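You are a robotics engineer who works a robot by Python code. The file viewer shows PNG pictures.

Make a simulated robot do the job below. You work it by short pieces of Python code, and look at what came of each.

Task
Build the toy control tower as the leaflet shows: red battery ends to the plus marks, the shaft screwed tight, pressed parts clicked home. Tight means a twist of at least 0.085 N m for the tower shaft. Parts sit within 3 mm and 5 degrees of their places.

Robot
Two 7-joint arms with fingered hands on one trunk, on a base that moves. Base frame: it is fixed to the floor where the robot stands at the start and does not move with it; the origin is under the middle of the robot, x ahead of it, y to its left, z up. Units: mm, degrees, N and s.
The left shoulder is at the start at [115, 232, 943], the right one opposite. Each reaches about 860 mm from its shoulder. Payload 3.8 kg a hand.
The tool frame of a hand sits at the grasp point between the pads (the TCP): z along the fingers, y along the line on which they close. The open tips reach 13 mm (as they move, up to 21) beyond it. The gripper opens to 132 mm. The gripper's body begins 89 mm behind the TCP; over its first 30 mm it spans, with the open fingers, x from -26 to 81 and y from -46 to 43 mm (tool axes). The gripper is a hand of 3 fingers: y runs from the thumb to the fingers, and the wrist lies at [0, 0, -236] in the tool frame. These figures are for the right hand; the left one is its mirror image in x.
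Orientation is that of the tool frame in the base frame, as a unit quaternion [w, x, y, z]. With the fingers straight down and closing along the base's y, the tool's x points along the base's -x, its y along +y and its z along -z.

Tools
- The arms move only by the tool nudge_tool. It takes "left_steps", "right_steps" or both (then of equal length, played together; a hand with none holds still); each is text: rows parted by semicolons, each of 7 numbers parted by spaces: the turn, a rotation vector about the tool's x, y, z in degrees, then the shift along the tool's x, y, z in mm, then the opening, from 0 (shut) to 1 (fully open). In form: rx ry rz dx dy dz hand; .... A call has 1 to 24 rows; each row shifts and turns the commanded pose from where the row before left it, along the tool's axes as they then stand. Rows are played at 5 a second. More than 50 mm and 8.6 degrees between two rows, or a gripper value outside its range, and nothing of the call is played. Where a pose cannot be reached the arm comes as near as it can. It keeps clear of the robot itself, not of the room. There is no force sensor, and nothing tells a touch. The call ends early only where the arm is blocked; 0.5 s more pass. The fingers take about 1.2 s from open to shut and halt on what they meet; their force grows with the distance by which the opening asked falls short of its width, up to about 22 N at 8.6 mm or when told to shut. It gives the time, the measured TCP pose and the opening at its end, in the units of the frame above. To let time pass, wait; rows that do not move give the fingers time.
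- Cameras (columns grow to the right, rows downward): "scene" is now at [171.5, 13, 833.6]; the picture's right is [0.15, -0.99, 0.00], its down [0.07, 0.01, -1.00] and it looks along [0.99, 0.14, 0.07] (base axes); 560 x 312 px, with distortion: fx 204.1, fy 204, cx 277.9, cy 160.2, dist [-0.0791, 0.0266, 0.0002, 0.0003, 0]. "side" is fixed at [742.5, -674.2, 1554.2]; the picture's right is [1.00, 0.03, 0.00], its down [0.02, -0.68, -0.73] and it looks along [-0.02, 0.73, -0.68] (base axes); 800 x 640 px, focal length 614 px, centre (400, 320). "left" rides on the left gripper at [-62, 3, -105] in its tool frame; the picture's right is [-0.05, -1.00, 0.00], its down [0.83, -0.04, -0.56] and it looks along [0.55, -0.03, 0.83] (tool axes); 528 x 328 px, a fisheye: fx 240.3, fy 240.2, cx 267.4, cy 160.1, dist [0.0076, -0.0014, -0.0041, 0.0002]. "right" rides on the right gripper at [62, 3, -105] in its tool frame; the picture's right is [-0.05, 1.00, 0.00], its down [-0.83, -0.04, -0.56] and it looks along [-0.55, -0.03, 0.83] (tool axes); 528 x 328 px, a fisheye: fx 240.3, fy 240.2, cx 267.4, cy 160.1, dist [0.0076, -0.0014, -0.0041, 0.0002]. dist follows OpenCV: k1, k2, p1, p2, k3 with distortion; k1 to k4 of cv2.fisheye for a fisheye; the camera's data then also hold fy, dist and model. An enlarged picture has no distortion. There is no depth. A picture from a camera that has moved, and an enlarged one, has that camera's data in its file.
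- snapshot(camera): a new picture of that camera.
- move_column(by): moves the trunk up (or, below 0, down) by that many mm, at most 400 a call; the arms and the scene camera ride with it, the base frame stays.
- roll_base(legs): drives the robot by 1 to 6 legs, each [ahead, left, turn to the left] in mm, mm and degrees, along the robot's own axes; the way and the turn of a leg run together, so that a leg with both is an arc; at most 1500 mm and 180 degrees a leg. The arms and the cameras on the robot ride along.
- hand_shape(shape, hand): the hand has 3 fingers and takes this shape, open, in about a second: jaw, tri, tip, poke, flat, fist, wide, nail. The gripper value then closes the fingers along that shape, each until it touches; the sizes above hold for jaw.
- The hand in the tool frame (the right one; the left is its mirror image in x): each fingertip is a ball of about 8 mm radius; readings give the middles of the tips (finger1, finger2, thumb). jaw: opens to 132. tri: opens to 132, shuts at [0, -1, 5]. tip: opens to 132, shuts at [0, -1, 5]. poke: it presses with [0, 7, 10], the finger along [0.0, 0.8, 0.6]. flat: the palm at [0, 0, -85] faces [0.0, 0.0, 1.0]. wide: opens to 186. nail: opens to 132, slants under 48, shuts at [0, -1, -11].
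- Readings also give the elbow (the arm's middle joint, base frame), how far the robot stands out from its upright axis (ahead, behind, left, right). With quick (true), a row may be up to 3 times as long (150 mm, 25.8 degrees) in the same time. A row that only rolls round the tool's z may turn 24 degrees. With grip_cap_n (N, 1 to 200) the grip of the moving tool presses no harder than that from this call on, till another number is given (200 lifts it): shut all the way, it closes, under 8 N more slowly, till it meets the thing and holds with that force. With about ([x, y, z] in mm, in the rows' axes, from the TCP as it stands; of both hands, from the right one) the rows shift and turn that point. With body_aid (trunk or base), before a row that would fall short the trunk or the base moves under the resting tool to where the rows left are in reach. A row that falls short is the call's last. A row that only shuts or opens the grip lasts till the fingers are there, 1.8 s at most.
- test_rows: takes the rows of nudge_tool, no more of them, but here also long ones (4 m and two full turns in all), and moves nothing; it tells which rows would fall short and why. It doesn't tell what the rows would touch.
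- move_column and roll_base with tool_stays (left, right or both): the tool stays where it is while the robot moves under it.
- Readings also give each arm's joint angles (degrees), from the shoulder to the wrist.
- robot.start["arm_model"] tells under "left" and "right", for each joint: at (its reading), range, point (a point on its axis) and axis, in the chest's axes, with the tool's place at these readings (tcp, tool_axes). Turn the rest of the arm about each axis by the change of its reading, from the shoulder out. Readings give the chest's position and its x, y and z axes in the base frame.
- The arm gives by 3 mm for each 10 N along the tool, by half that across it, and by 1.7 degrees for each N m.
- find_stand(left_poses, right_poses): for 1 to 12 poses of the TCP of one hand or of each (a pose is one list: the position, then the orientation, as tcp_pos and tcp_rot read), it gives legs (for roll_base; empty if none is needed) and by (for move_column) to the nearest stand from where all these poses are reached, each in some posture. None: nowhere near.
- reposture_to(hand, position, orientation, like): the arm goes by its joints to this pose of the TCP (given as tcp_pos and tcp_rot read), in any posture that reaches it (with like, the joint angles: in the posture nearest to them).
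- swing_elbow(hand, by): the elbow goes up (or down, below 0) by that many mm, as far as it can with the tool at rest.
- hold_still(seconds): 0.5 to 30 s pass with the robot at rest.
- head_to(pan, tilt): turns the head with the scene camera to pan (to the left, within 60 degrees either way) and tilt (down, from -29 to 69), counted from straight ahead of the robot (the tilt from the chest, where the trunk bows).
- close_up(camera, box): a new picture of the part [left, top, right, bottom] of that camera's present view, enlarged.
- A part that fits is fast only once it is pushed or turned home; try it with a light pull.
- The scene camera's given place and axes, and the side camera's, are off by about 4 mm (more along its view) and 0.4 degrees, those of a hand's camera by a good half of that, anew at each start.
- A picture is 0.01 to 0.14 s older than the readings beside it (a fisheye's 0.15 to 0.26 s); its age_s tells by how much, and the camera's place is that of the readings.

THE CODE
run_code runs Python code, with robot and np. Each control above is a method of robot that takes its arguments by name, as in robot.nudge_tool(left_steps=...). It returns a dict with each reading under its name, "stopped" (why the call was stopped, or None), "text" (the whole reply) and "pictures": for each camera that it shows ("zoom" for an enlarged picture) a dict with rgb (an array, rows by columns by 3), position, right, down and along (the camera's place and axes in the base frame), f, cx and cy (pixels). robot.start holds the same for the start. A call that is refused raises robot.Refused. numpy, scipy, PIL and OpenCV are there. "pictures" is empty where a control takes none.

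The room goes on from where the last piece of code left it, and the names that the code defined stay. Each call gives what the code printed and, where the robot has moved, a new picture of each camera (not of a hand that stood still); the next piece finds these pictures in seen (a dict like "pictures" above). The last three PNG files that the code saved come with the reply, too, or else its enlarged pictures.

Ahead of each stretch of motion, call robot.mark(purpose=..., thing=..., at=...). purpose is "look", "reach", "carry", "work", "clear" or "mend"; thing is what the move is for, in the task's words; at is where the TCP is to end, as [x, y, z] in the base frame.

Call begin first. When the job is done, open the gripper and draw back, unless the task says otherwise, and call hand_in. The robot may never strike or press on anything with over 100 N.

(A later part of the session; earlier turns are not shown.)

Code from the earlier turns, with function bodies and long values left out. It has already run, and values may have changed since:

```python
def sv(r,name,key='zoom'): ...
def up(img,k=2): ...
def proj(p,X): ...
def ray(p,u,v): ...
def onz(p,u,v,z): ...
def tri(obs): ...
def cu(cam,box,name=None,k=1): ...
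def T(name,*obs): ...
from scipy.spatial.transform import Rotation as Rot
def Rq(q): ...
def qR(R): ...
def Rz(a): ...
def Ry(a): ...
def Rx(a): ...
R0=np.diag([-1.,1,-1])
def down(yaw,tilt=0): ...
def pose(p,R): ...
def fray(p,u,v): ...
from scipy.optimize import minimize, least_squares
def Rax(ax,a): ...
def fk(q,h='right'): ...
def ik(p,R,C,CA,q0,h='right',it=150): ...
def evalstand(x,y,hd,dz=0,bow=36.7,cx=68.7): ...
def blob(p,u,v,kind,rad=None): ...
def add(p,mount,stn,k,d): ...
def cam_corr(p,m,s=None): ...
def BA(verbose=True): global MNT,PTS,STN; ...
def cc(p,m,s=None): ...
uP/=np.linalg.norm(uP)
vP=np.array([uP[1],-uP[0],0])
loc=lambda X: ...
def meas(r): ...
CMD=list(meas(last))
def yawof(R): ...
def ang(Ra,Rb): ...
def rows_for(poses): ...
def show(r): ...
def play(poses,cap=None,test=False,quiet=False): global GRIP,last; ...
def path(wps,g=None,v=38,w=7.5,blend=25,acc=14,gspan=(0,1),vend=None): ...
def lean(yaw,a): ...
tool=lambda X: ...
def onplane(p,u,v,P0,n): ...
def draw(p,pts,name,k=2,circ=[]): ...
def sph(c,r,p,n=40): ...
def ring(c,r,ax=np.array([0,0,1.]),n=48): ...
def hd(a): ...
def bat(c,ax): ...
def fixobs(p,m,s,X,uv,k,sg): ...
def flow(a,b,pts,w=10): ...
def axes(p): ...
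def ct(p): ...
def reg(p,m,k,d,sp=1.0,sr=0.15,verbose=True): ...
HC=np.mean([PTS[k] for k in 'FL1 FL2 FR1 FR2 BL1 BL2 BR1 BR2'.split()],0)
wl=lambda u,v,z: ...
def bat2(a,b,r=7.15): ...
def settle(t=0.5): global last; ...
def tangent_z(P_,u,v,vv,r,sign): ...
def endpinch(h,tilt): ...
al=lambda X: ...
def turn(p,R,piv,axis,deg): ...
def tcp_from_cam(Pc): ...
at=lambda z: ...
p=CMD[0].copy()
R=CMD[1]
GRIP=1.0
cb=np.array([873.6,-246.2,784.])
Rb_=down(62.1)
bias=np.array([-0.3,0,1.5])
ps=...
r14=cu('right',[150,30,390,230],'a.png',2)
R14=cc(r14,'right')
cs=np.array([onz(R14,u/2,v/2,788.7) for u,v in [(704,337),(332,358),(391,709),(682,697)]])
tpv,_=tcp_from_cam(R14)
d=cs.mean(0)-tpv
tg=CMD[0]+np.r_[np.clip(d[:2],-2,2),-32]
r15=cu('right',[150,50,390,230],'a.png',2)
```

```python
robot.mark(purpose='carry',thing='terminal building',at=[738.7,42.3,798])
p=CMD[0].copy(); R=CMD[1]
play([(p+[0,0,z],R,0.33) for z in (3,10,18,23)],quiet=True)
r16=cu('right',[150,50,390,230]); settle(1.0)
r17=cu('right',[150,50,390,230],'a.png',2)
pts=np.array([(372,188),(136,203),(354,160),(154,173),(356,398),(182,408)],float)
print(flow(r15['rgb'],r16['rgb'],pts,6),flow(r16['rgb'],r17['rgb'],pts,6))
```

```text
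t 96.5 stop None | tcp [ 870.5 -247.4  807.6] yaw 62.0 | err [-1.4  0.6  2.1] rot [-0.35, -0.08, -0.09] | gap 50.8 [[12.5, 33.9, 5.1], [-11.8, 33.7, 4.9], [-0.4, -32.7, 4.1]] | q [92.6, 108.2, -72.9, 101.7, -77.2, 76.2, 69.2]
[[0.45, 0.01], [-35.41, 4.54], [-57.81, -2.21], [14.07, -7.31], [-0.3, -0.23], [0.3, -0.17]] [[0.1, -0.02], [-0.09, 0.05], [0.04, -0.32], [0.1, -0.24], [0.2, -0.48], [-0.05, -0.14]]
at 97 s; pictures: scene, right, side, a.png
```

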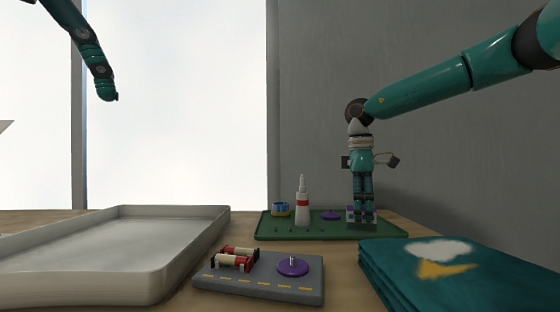

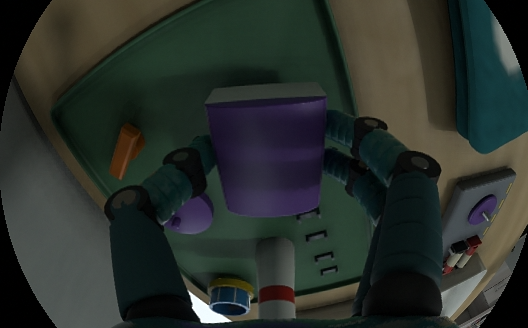

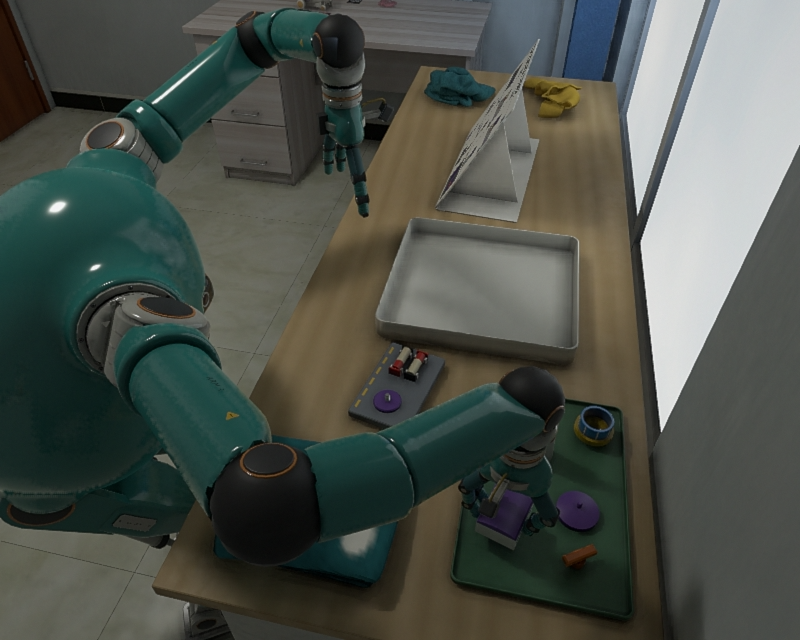

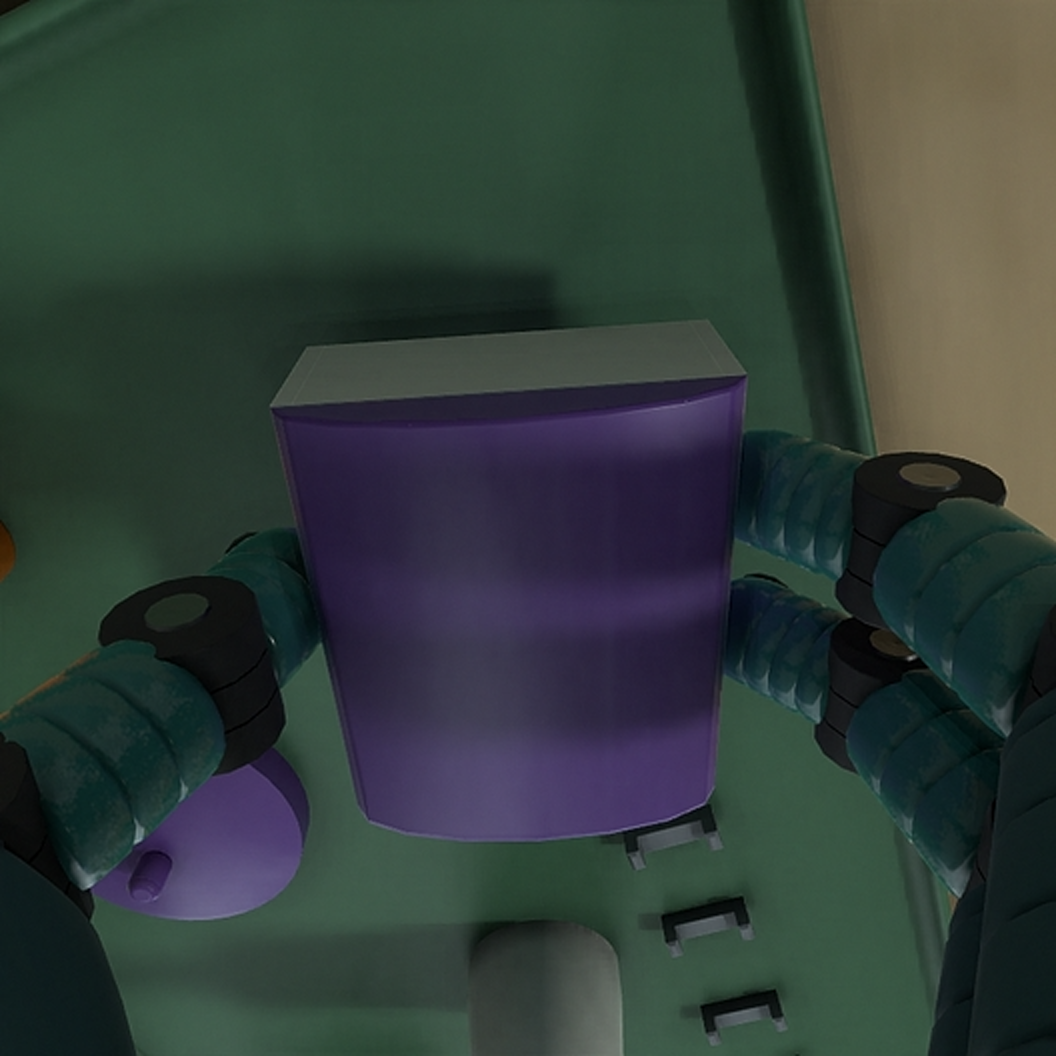

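```python
BOX=dict(FRb=(-32.3,27.5,0),BRb=(-32.3,-27.5,0),FRt=(-32.3,27.5,23.8),BRt=(-32.3,-27.5,23.8),FLt=(32.3,27.5,23.8),BLt=(32.3,-27.5,23.8),FLb=(32.3,27.5,0),BLb=(32.3,-27.5,0))
def fitbody(model,views,p0,Rn,sr=3.0):
    def f(x):
        R=Rn@Rot.from_rotvec(np.radians(x[3:])).as_matrix(); out=[x[3:]/sr]
        for P_,k,d in views:
            X=np.array([model[n] for n in d],float)@R.T+x[:3]; out.append((proj(P_,X)-np.array(list(d.values()))/k).ravel())
        return np.concatenate(out)
    s=least_squares(f,np.r_[p0,0,0,0]); print('fit',s.x[:3],'rot',np.round(s.x[3:],2).tolist(),'maxres',np.abs(s.fun[3:]).max().round(1))
    return s.x[:3],Rn@Rot.from_rotvec(np.radians(s.x[3:])).as_matrix()
inh=dict(FRb=(709,320),BRb=(307,347),FRt=(746,375),BRt=(271,407),FLt=(714,788),BLt=(357,808))
pt_,Rt_=fitbody(BOX,[(ct(r17),2,inh)],[0,0,20],R0)
Rg=Rz(67.7)@Rt_.T   # tool orientation that holds the building level
print('yaw',yawof(Rg),'tilt',ang(Rg,down(yawof(Rg))))
biasH=np.array([1.3,0.6,0.7])
tg=np.r_[HC[:2],803.5]-Rg@pt_-biasH; print(tg)
p=CMD[0]
ps=path([(p+[-8,14,22],down(62.5)),(tg+[10,-22,12],Rg),(tg,Rg)],v=40,acc=11,blend=25,vend=5)
print(len(ps)); play(ps,quiet=True); settle(0.6)
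r12=cu('right',[170,0,400,230],'a.png',2)
s11=cu('scene',[183,228,290,288],'b.png',2.5)
l4=cu('left',[380,30,470,120],'c.png',2)
```

```text
fit [-2.1 -0.7 18.7] rot [-0.27, -0.43, 0.38] maxres 0.9
yaw 67.32567906002966 tilt 0.5102190183238223
[736.1  40.1 821.5]
14
t 100.3 stop None | tcp [736.7  41.5 821. ] yaw 67.2 | err [ 0.6  1.4 -0.5] rot [-0.08, -0.26, -0.17] | gap 50.8 [[12.5, 33.9, 5.1], [-11.8, 33.7, 4.9], [-0.4, -32.7, 4.1]] | q [111.3, 71.8, -74.0, 119.7, -84.5, 86.6, 120.8]
at 100 s; pictures: scene, right, side, a.png, b.png, c.png
```

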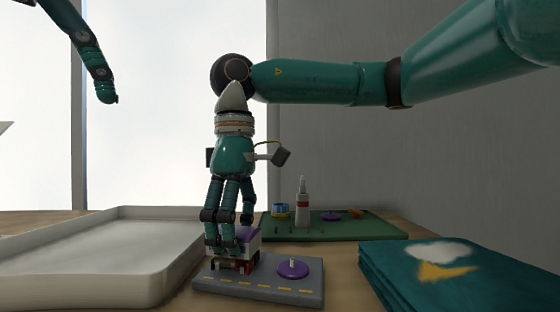

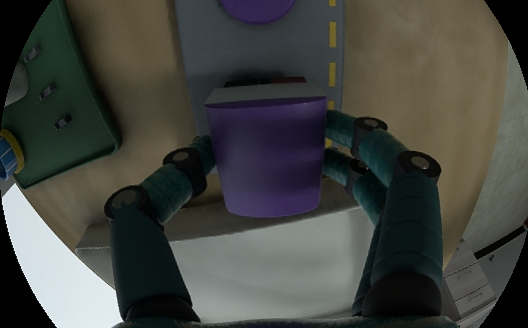

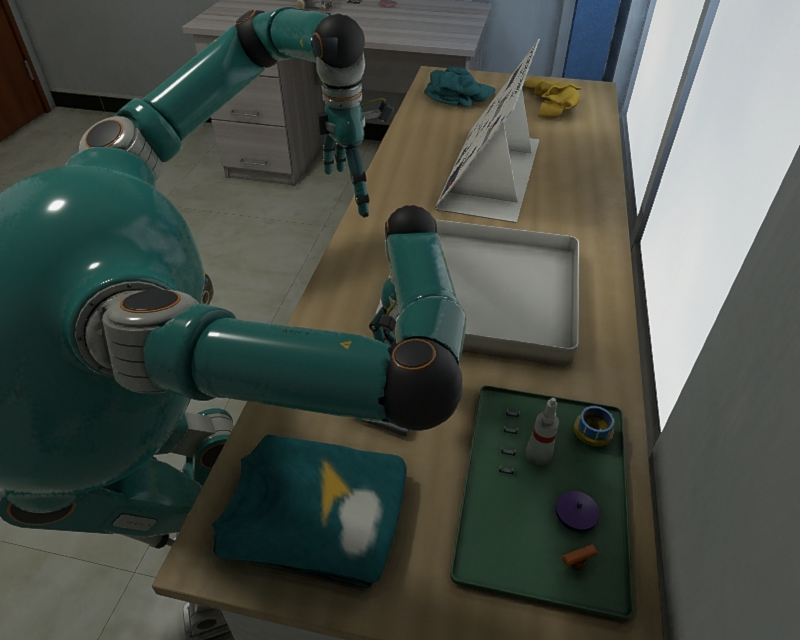

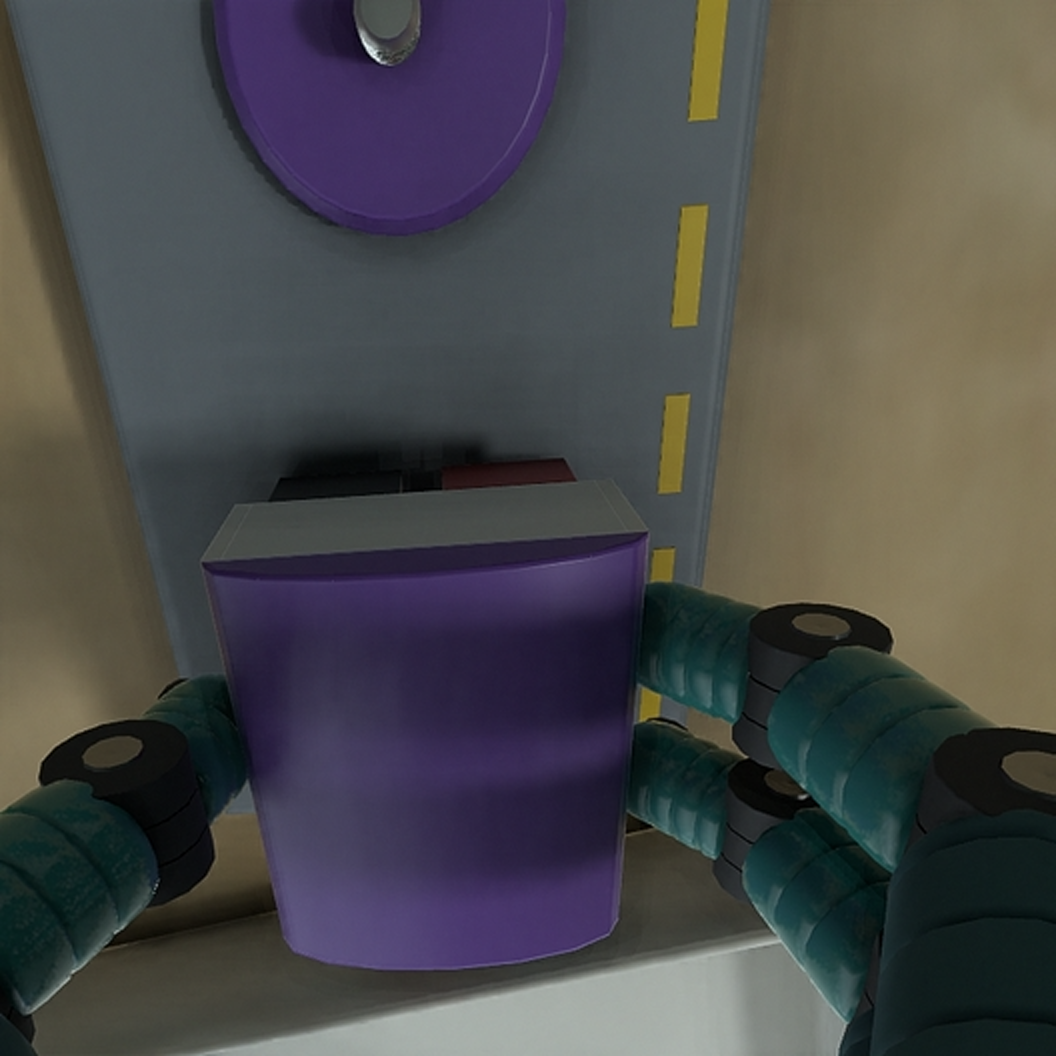

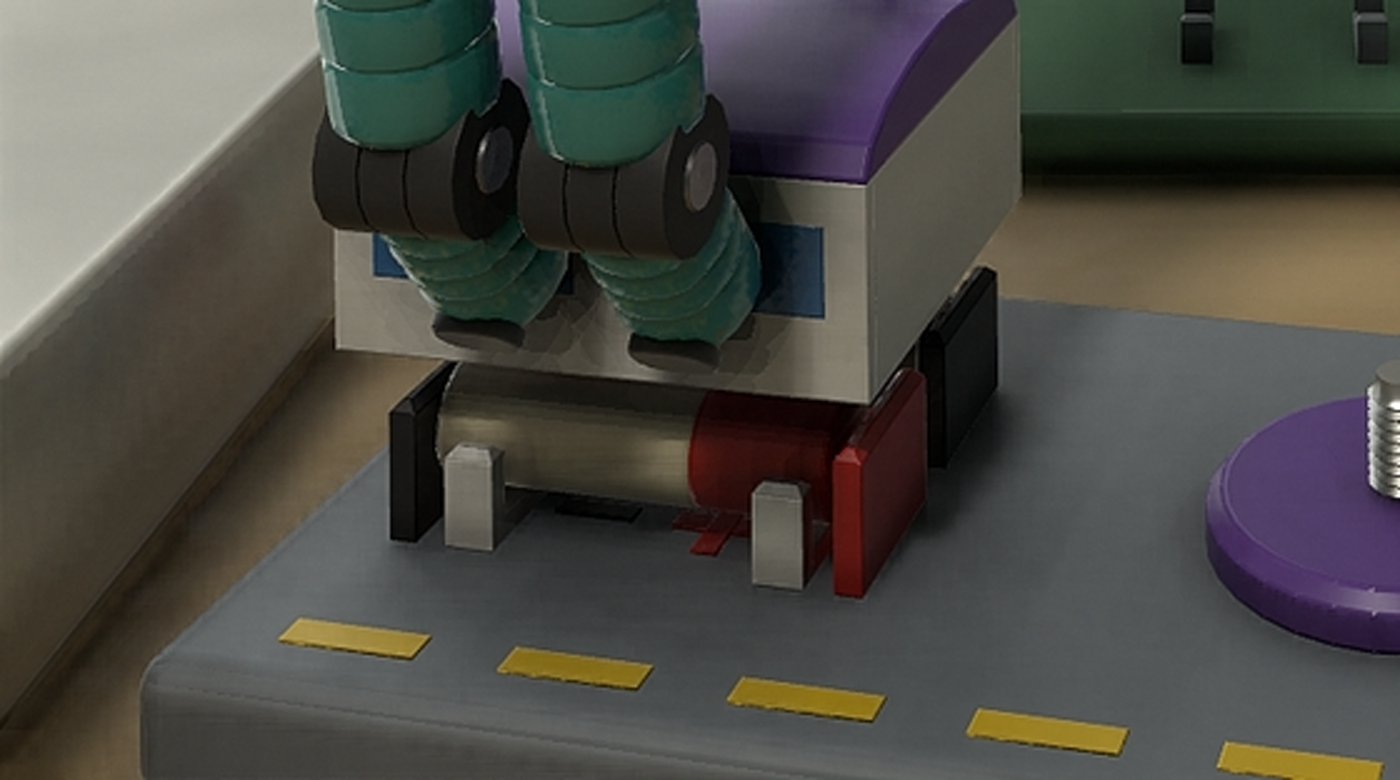

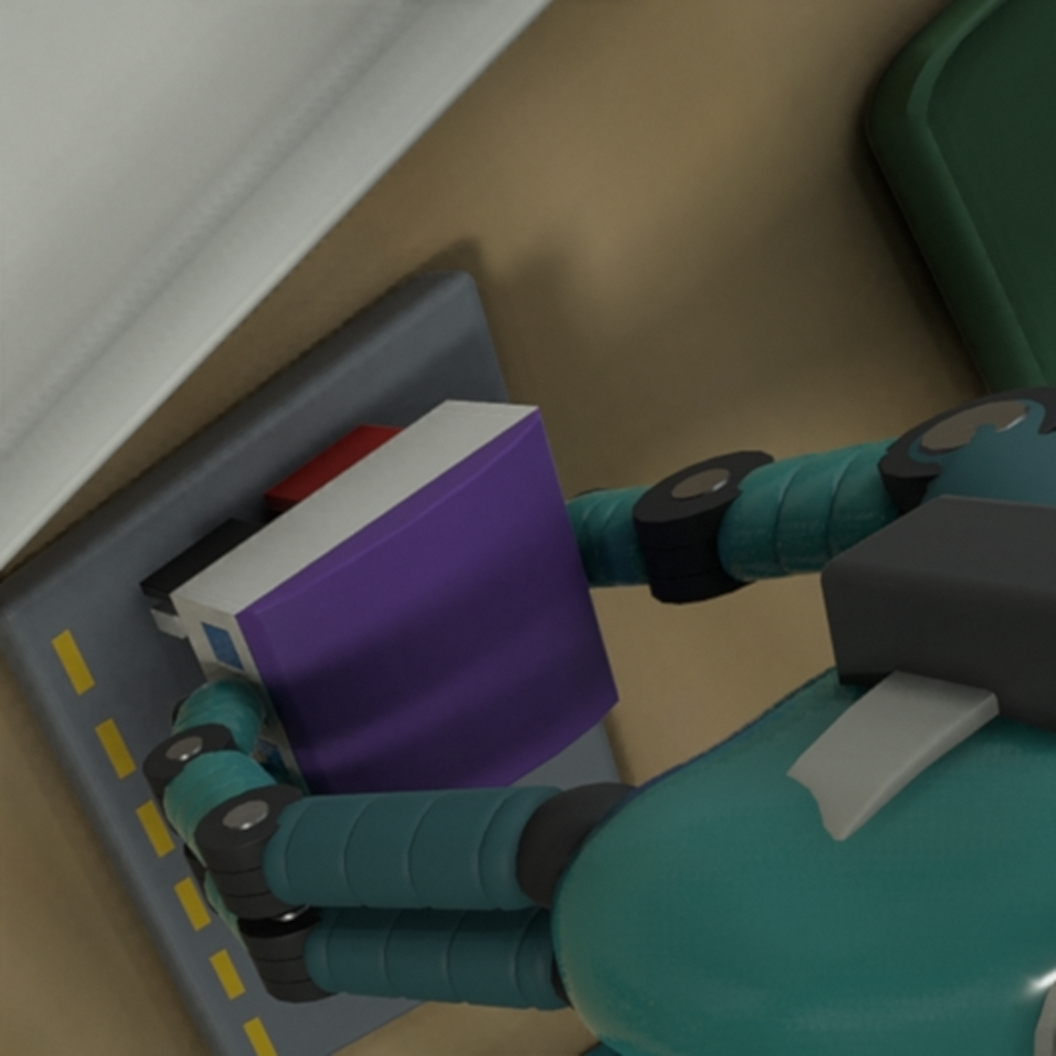

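```python
import inspect
R12=reg(r12,'right',2,{'D3':(674,444),'D4':(690,266),'ST':(388,8)})
S11=reg(s11,'scene',2.5,{'D1':(355,638),'D2':(576,668),'D3':(806,699),'D4':(1048,732),'FL1':(476,448),'FR1':(782,485)})
L4=reg(l4,'left',2,{'D1':(73,662),'D2':(115,748),'D3':(155,829),'D4':(192,904),'D5':(228,974)})
vr=(R12,2,{'FRb':(611,480),'BRb':(235,505),'FRt':(648,532),'BRt':(202,562),'FLt':(619,920),'BLt':(283,938)})
vs=(S11,2.5,{'FLb':(336,349),'FRb':(870,403),'FRt':(866,183),'BRb':(1021,199),'BRt':(1018,14)})
vl=(L4,2,{'FLb':(171,595),'BLb':(449,401),'FLt':(236,615),'BLt':(538,406)})
np.set_printoptions(precision=2,suppress=True)
p0=np.array([738.7,42.3,803])
for vv in ([vr,vs,vl],[vr,vs],[vr,vl],[vs,vl]):
    p,R=fitbody(BOX,vv,p0,Rz(67.7)); print('  offset u,v',(p-HC)@uP,(p-HC)@vP)
print(uP,vP)
```

```text
reg right dpos [-0.3  1.1  1.6] drot [-0.07, -0.03, 0.14] maxres 0.9
reg scene dpos [ 0.1  0.  -0.2] drot [-0.01, -0.02, -0.01] maxres 0.7
reg left dpos [-0.2 -0.3 -0.1] drot [-0.03, 0.04, -0.04] maxres 0.2
fit [739.06  43.29 802.7 ] rot [-0.38, -0.2, -0.11] maxres 2.7
  offset u,v 1.0844782665710997 -0.036825490327477874
fit [738.88  43.31 802.61] rot [-0.16, -0.04, 0.01] maxres 2.0
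  offset u,v 1.0361801617091952 -0.20774213253020304
fit [739.02  43.25 803.27] rot [-0.42, -0.15, -0.1] maxres 1.9
  offset u,v 1.0291875310701046 -0.05349509532565357
fit [739.28  43.14 802.34] rot [-0.3, -0.04, -0.05] maxres 1.8
  offset u,v 1.0278186331308212 0.2316396513034212
[0.38 0.93 0.  ] [ 0.93 -0.38  0.  ]
at 100 s; pictures: none, as the robot has not moved
```

```python
robot.mark(purpose='carry',thing='terminal building',at=[735.7,39.1,797.4])
p=CMD[0].copy(); R=CMD[1]
q=p-1.05*uP
poses=[(q+[0,0,-4],R,GRIP),(q+[0,0,-9],R,GRIP),(q+[0,0,-13],R,GRIP),(q+[0,0,-16],R,GRIP),(q+[0,0,-19],R,GRIP)]
play(poses); settle()
for k_ in ('r12','s11','l4'):
    P_=globals()[k_]; print(k_,P_['rgb'].shape,P_['f'],P_['cx'],P_['cy'])
```

```text
t 101.6 stop None | tcp [737.2  38.7 803. ] yaw 67.2 | err [ 1.5  -0.47  0.46] rot [-0.05, -0.1, -0.17] | gap 50.8 [[12.5, 33.9, 5.1], [-11.8, 33.7, 4.9], [-0.4, -32.7, 4.1]] | q [109.2, 71.4, -74.9, 119.9, -86.8, 85.0, 121.0]
t 102.1 stop None | tcp [737.1  38.9 803.3] yaw 67.2 | err [ 1.4  -0.27  0.76] rot [-0.08, -0.26, -0.17] | gap 50.8 [[12.5, 33.9, 5.1], [-11.8, 33.7, 4.9], [-0.4, -32.7, 4.1]] | q [109.2, 71.4, -74.9, 120.0, -86.8, 85.0, 121.0]
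r12 (528, 528, 3) 420.3 214.9 382.5
s11 (312, 560, 3) 981.5 488.0 -329.1
l4 (528, 528, 3) 660.5 -337.5 601.9
at 102 s; pictures: scene, right, side
```

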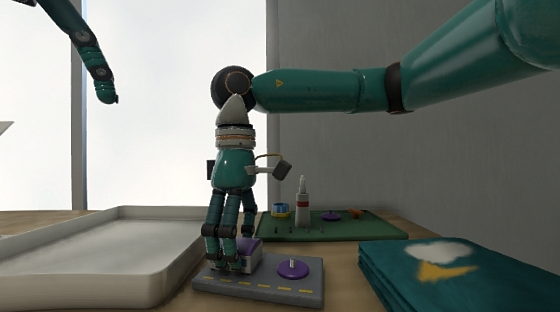

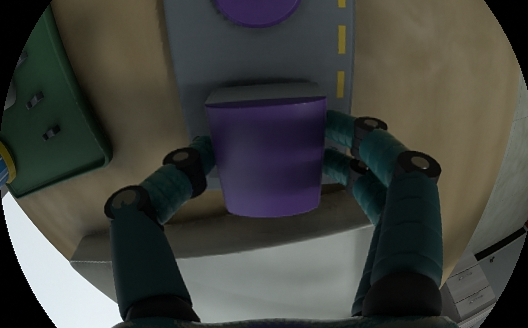

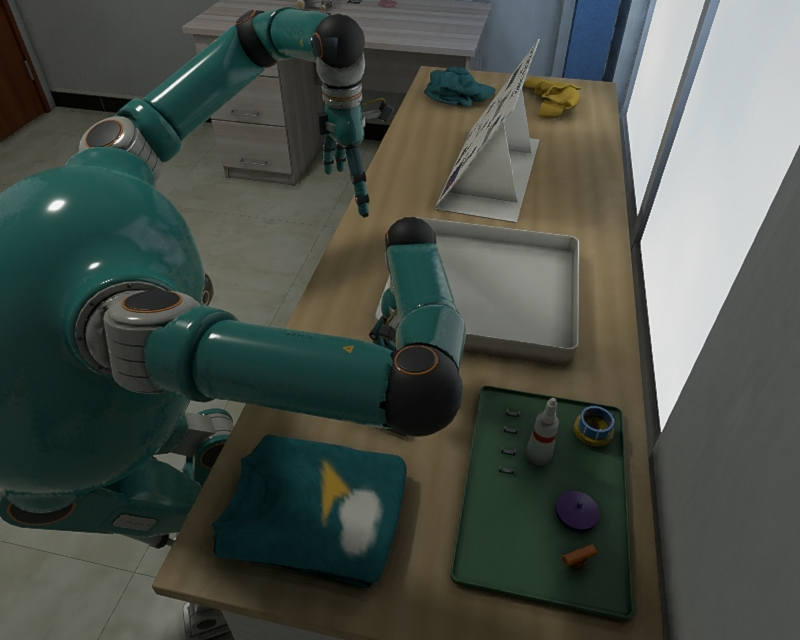

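```python
s12=cu('scene',[180,232,296,297],'s12.png',2.5)
r13=cu('right',[165,0,385,220],'r13.png',2)
print(r13['f'],r13['cx'],r13['cy'])
```

```text
446.9 242.0 396.6
at 102 s; pictures: s12.png, r13.png
```

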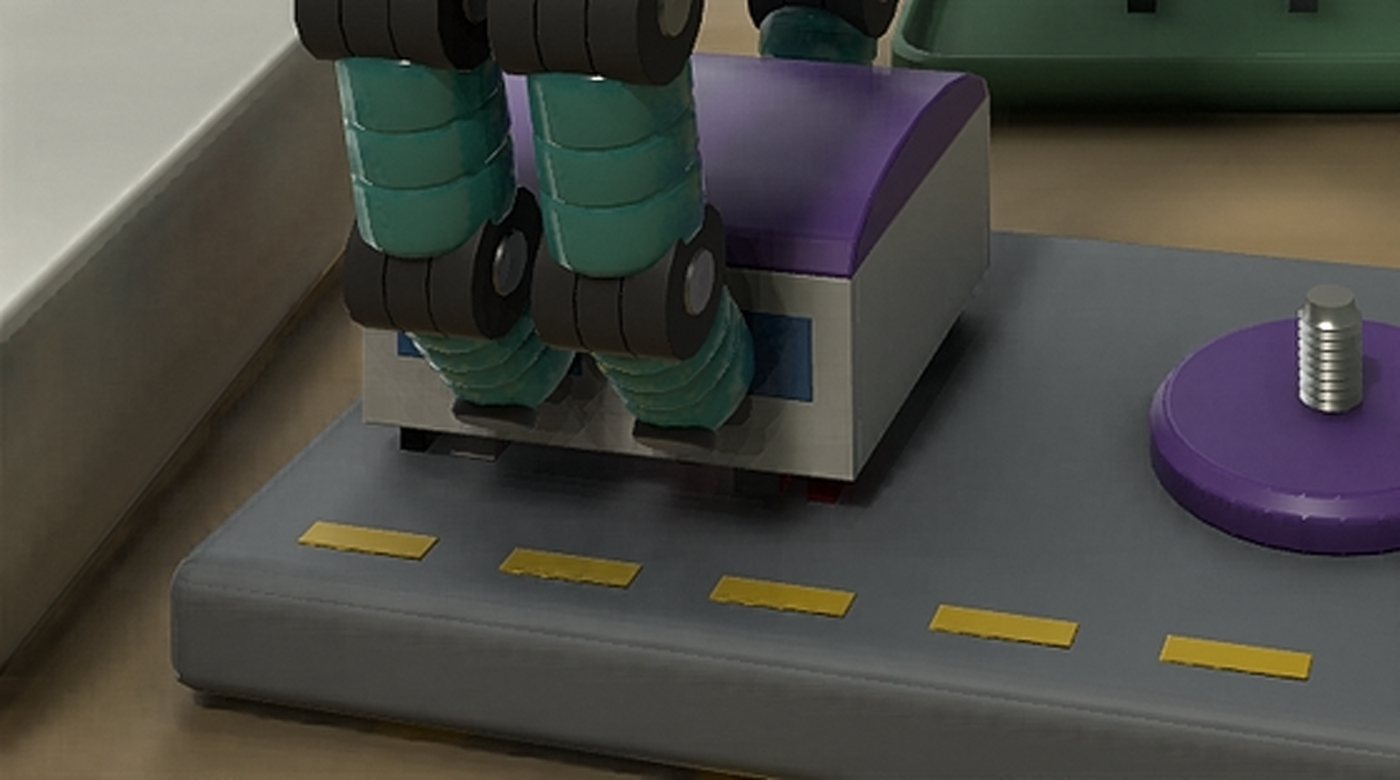

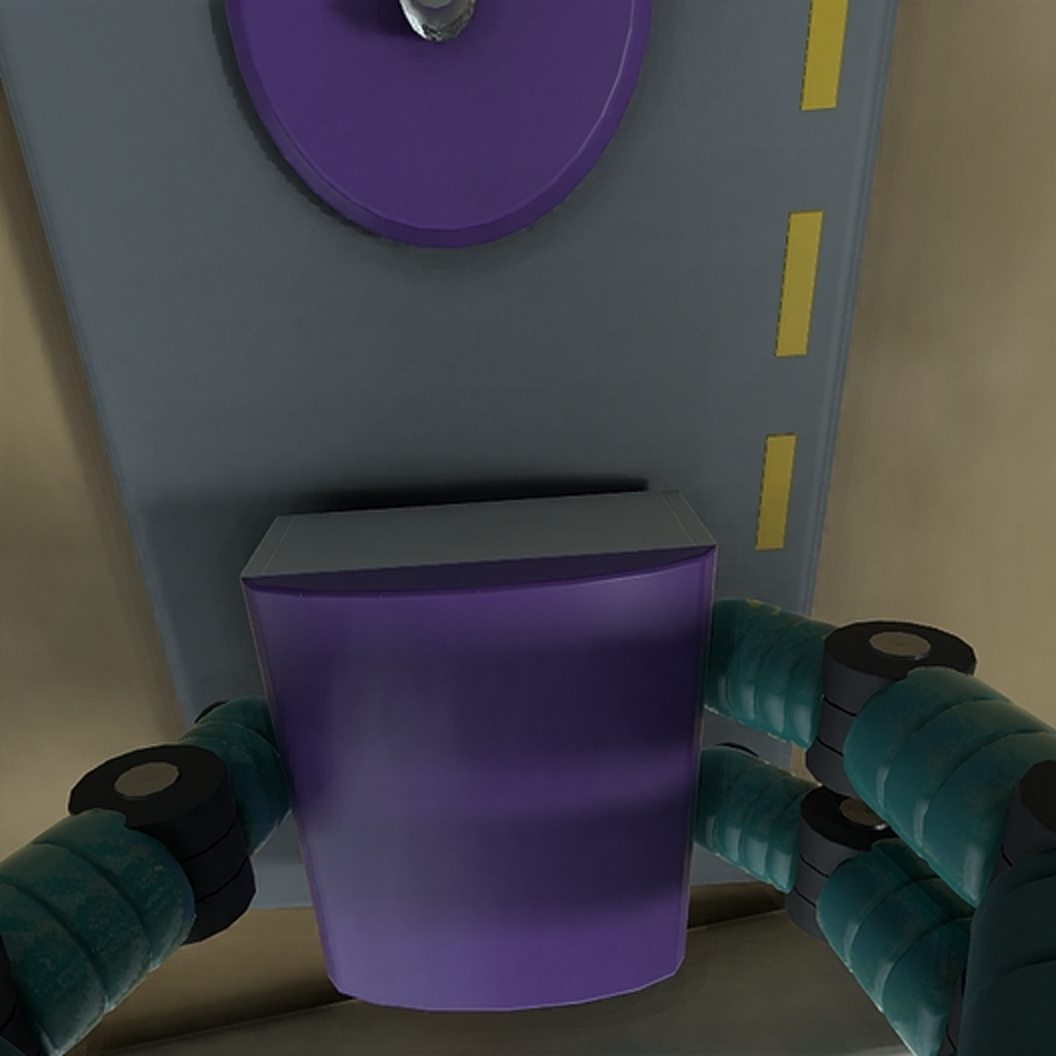

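```python
robot.mark(purpose='work',thing='terminal building',at=[735.7,39.1,792])
p=CMD[0].copy(); R=CMD[1]
poses=[(p+[0,0,-d],R,GRIP) for d in (2.5,5,7,9,10.5,10.5)]
play(poses,cap=20); settle()
s13=cu('scene',[180,232,296,297],'s13.png',2.5)
r14=cu('right',[165,0,385,220],'r14.png',2)
```

```text
t 103.8 stop None | tcp [737.7  40.5 797. ] yaw 67.2 | err [2.   1.33 4.96] rot [0.01, -0.19, -0.17] | gap 50.9 [[12.5, 33.9, 5.1], [-12.2, 32.5, 4.5], [-0.4, -32.7, 4.1]] | q [108.5, 71.1, -75.1, 120.0, -87.8, 84.4, 121.2]
t 104.3 stop None | tcp [737.8  40.5 797.1] yaw 67.2 | err [2.1  1.33 5.06] rot [0.01, -0.19, -0.17] | gap 50.6 [[12.5, 33.9, 5.1], [-12.2, 32.5, 4.5], [-0.4, -32.7, 4.1]] | q [108.5, 71.1, -75.1, 120.0, -87.8, 84.5, 121.2]
at 104 s; pictures: scene, right, side, s13.png, r14.png
```

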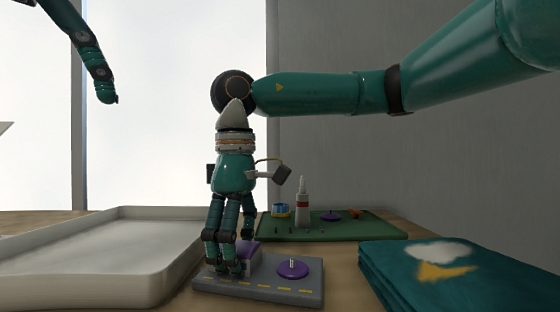

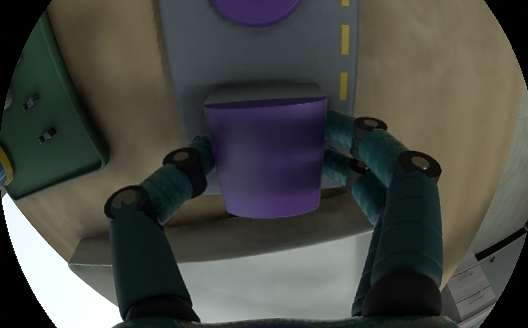

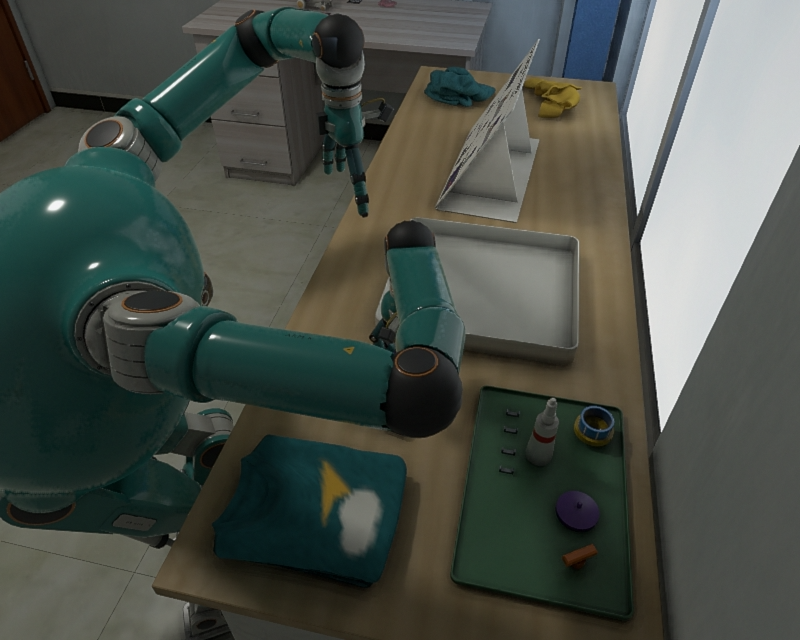

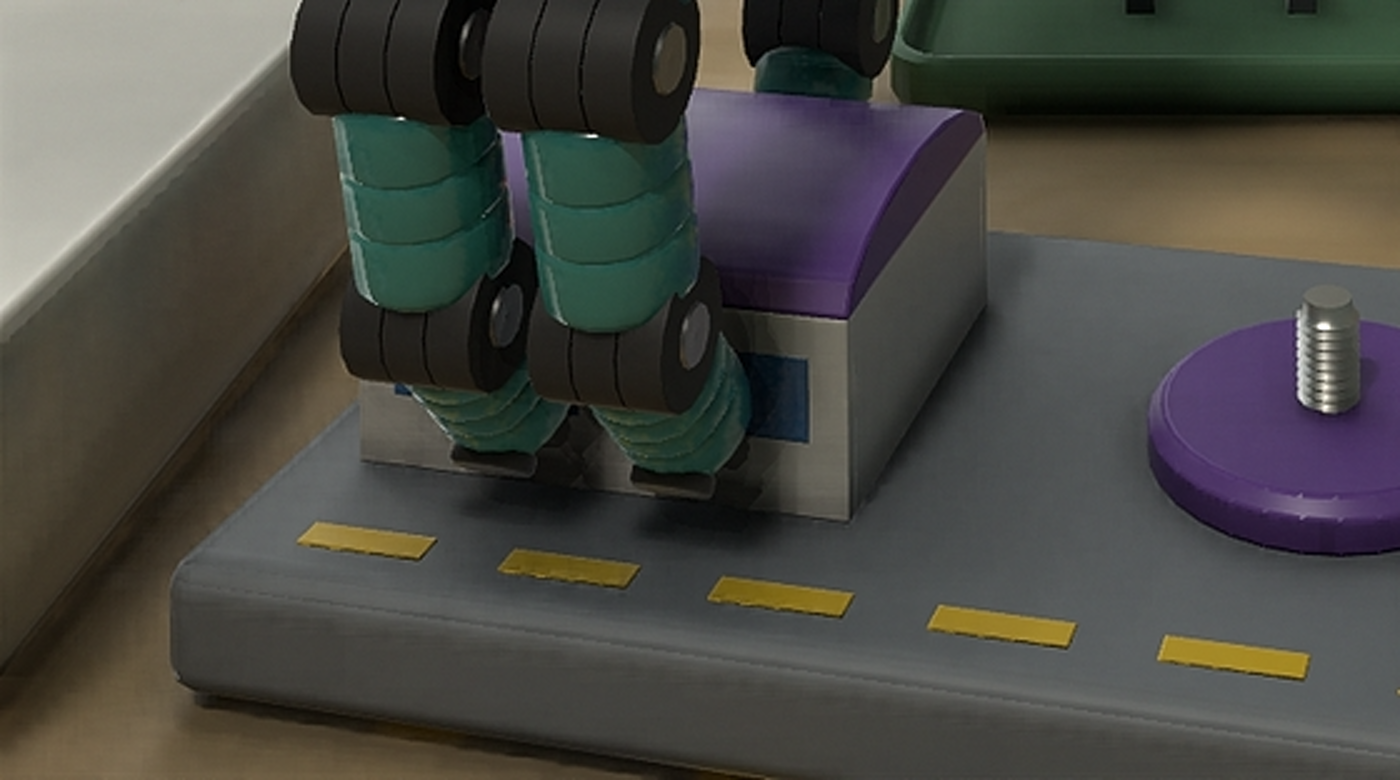

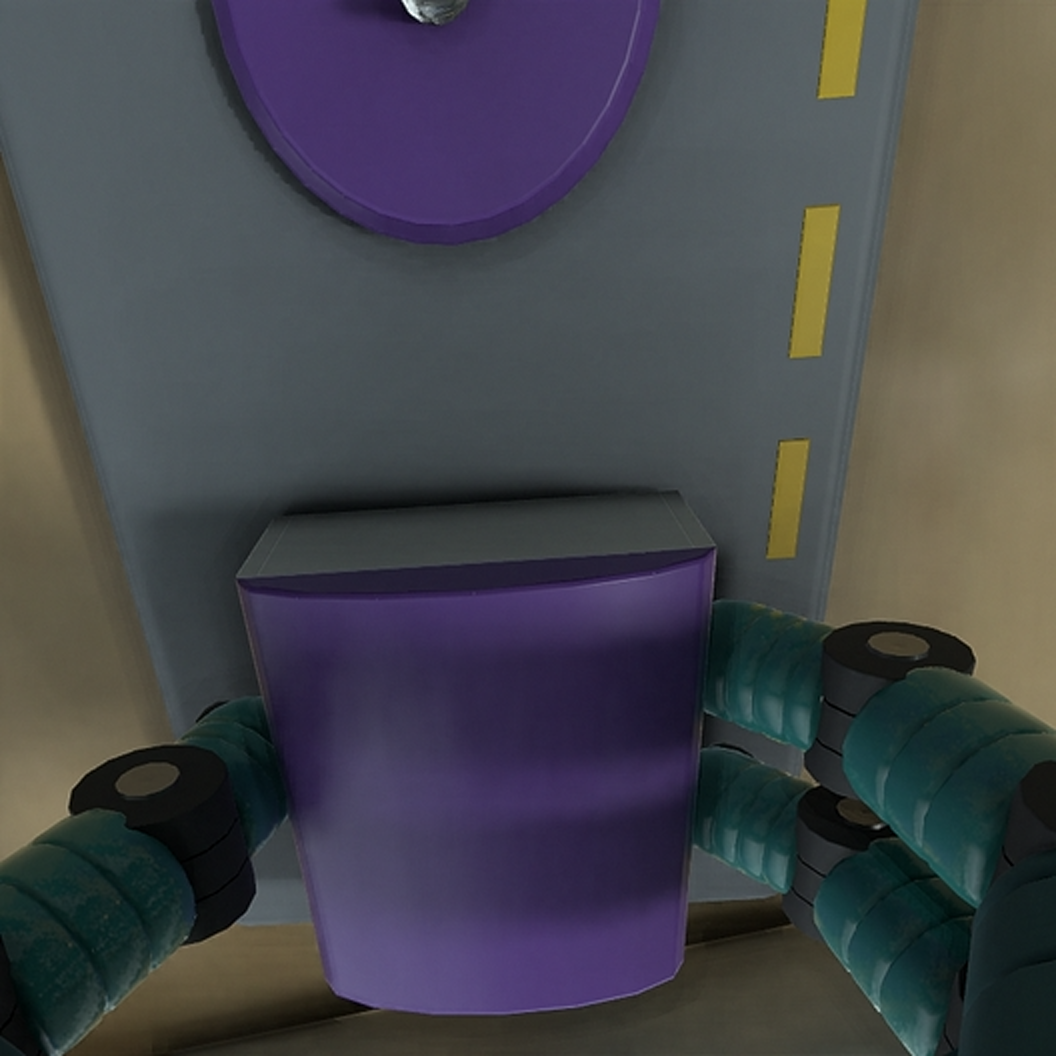

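```python
S13=reg(s13,'scene',2.5,{'D1':(365,541),'D2':(568,568),'D3':(780,597),'D4':(1002,628),'D5':(1233,658),'ST':(1327,294)})
R14=reg(r14,'right',2,{'D3':(787,498),'D4':(813,283)})
vs=(S13,2.5,{'FLb':(361,461),'FRb':(850,520),'FRt':(848,319),'BRb':(987,304),'BRt':(985,131)})
vr=(R14,2,{'FRb':(679,491),'BRb':(273,516),'FRt':(716,546),'BRt':(237,579)})
p,R=fitbody(BOX,[vs,vr],np.array([738.7,42.3,779]),Rz(67.7)); print((p-HC)@uP,(p-HC)@vP)
l5=cu('left',[330,0,500,170],'l5.png',2); print(l4['f'],l5['f'],l5['cx'],l5['cy'])
```

```text
reg scene dpos [ 0.32  0.02 -0.22] drot [-0.05, 0.02, 0.05] maxres 1.2
reg right dpos [0.2  0.96 0.44] drot [-0.04, -0.01, 0.05] maxres 0.2
fit [738.43  42.24 778.96] rot [0.24, 0.3, 0.1] maxres 1.9
-0.1289992330966381 -0.21304210392832387
660.5 239.3 14.6 513.0
at 104 s; pictures: l5.png
```

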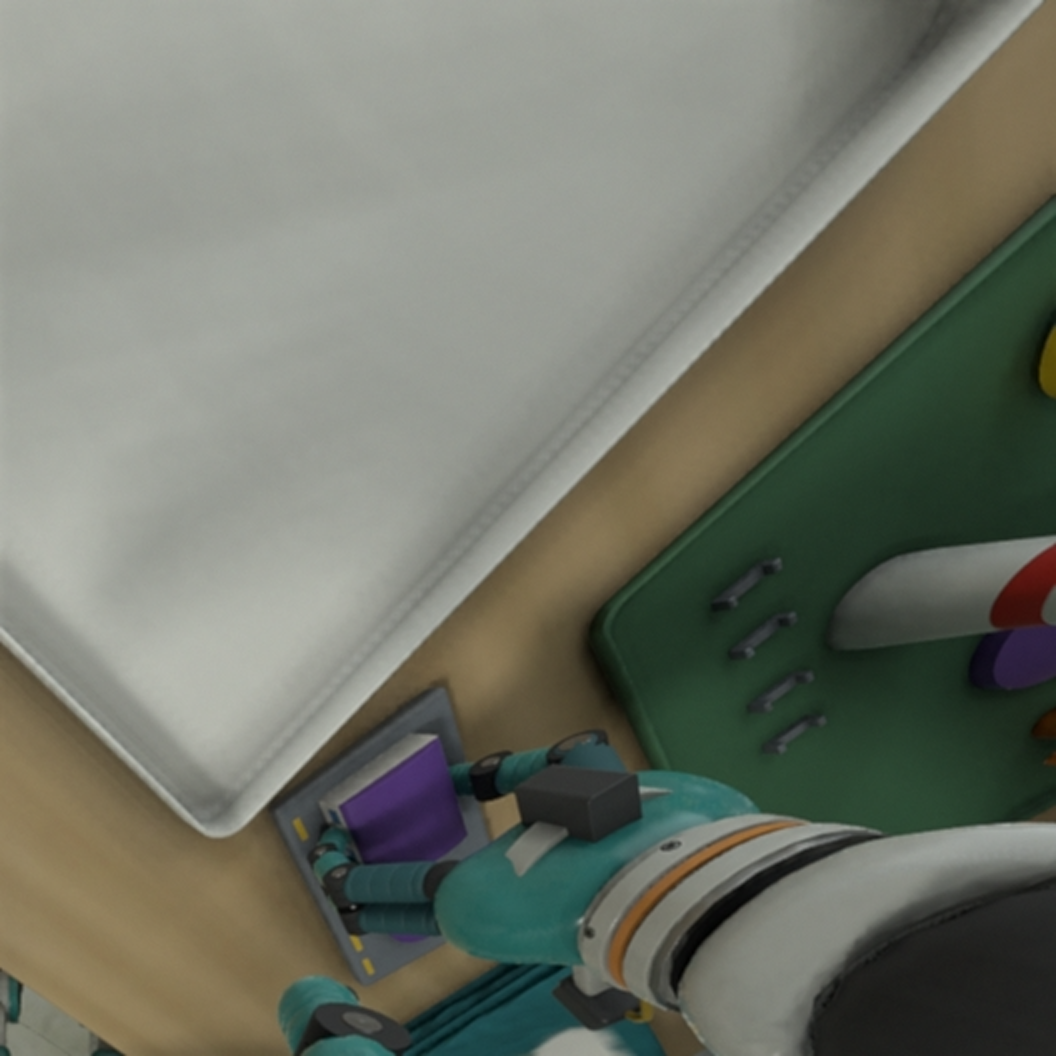

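```python
robot.mark(purpose='work',thing='terminal building',at=[735.7,39.1,798.5])
p=CMD[0].copy(); R=CMD[1]
poses=[(p+[0,0,d],R,GRIP) for d in (3,5.2,6.5)]
play(poses); settle()
s14=cu('scene',[180,232,296,297],'s14.png',2.5)
r15=cu('right',[165,0,385,220],'r15.png',2)
```

```text
t 105.0 stop None | tcp [736.9  41.  797.1] yaw 67.3 | err [ 1.2   1.83 -1.44] rot [-0.05, -0.1, -0.01] | gap 50.5 [[12.5, 33.9, 5.1], [-12.2, 32.5, 4.5], [-0.4, -32.7, 4.1]] | q [108.6, 71.1, -75.0, 120.0, -87.5, 84.7, 121.2]
t 105.5 stop None | tcp [736.9  41.  797.2] yaw 67.3 | err [ 1.2   1.83 -1.34] rot [-0.05, -0.1, -0.01] | gap 50.5 [[12.5, 33.9, 5.1], [-12.2, 32.5, 4.5], [-0.4, -32.7, 4.1]] | q [108.6, 71.1, -75.0, 120.0, -87.5, 84.7, 121.1]
at 106 s; pictures: scene, side, s14.png, r15.png
```

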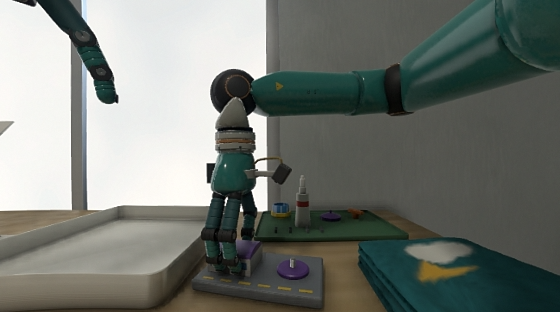

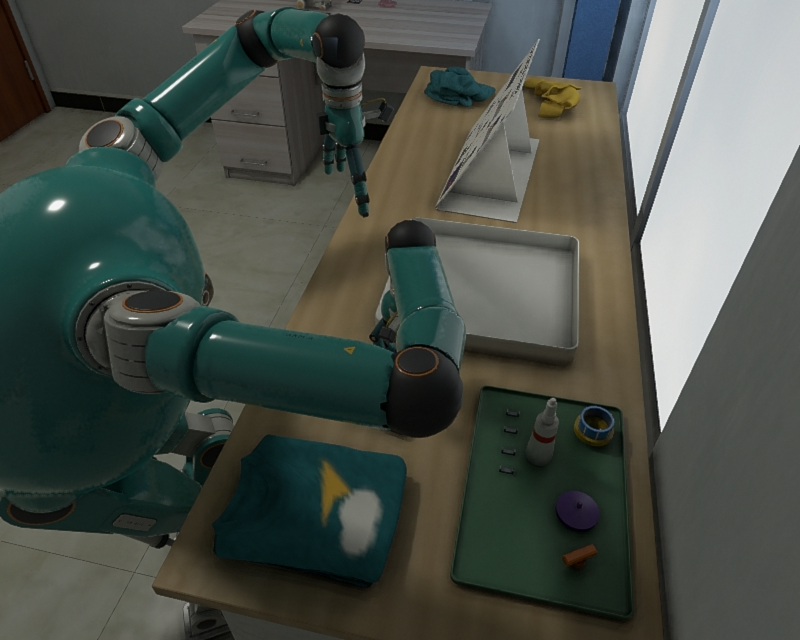

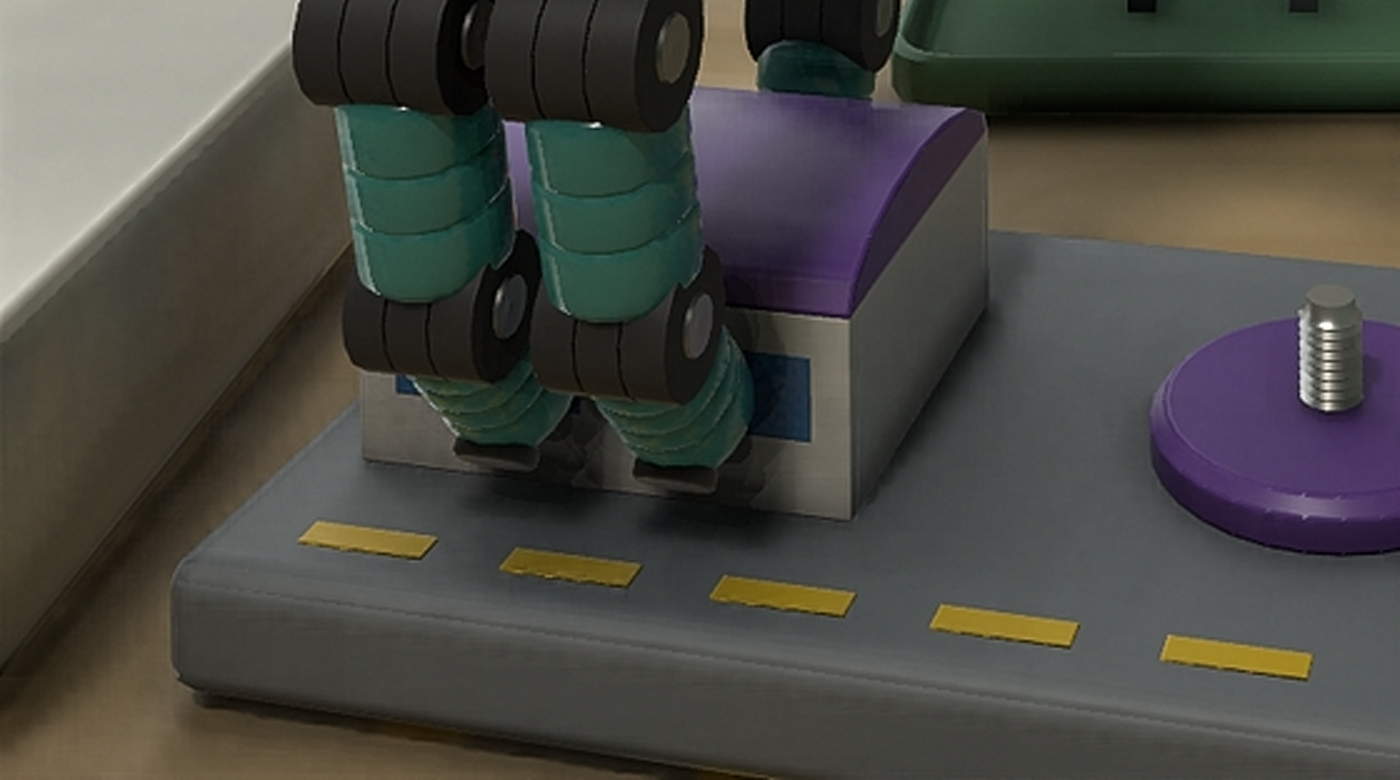

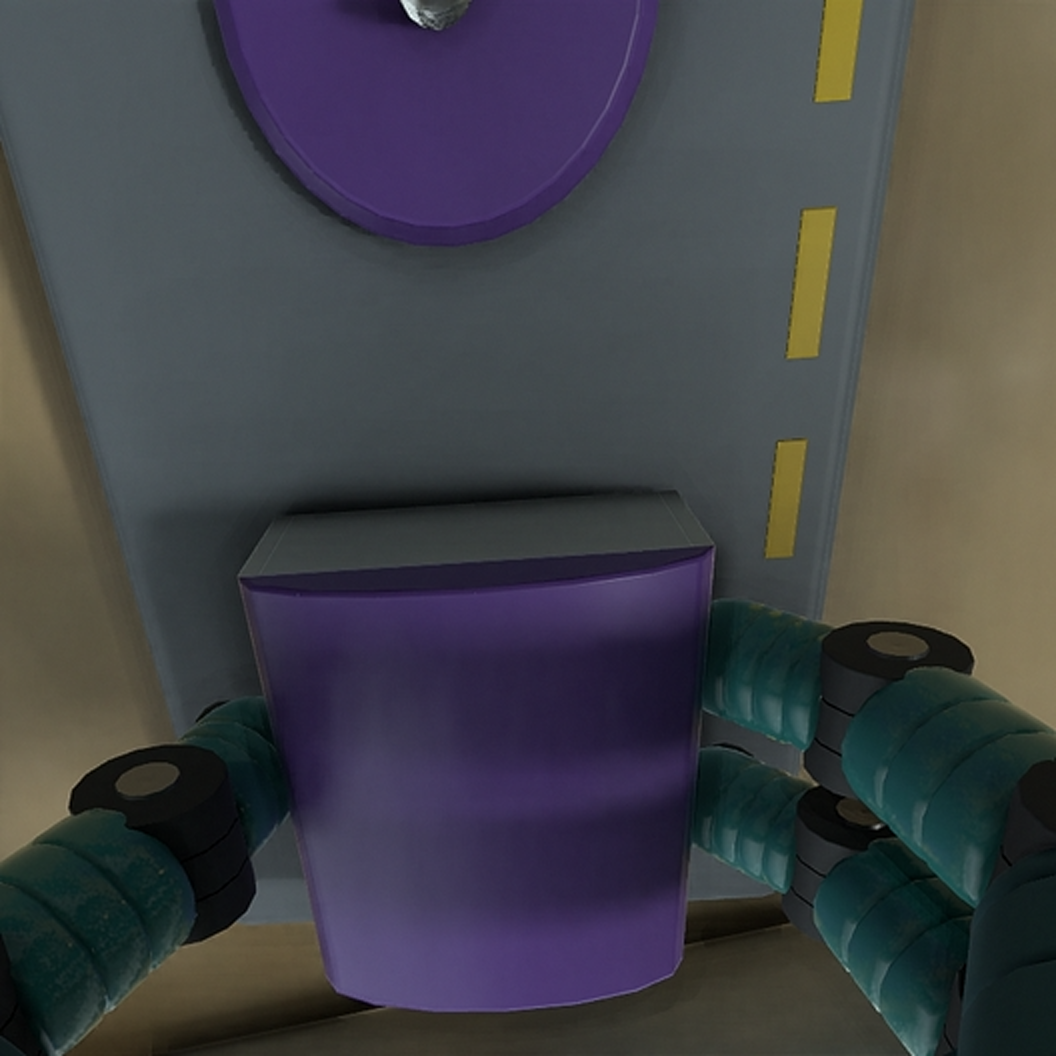

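```python
sd=cu('side',[500,380,633,487],'sd.png',1.5)
sc=cu('scene',[255,168,360,238],'sc.png',2.5)
print(sd['rgb'].shape,sc['rgb'].shape)
```

```text
(640, 800, 3) (312, 560, 3)
at 106 s; pictures: sd.png, sc.png
```

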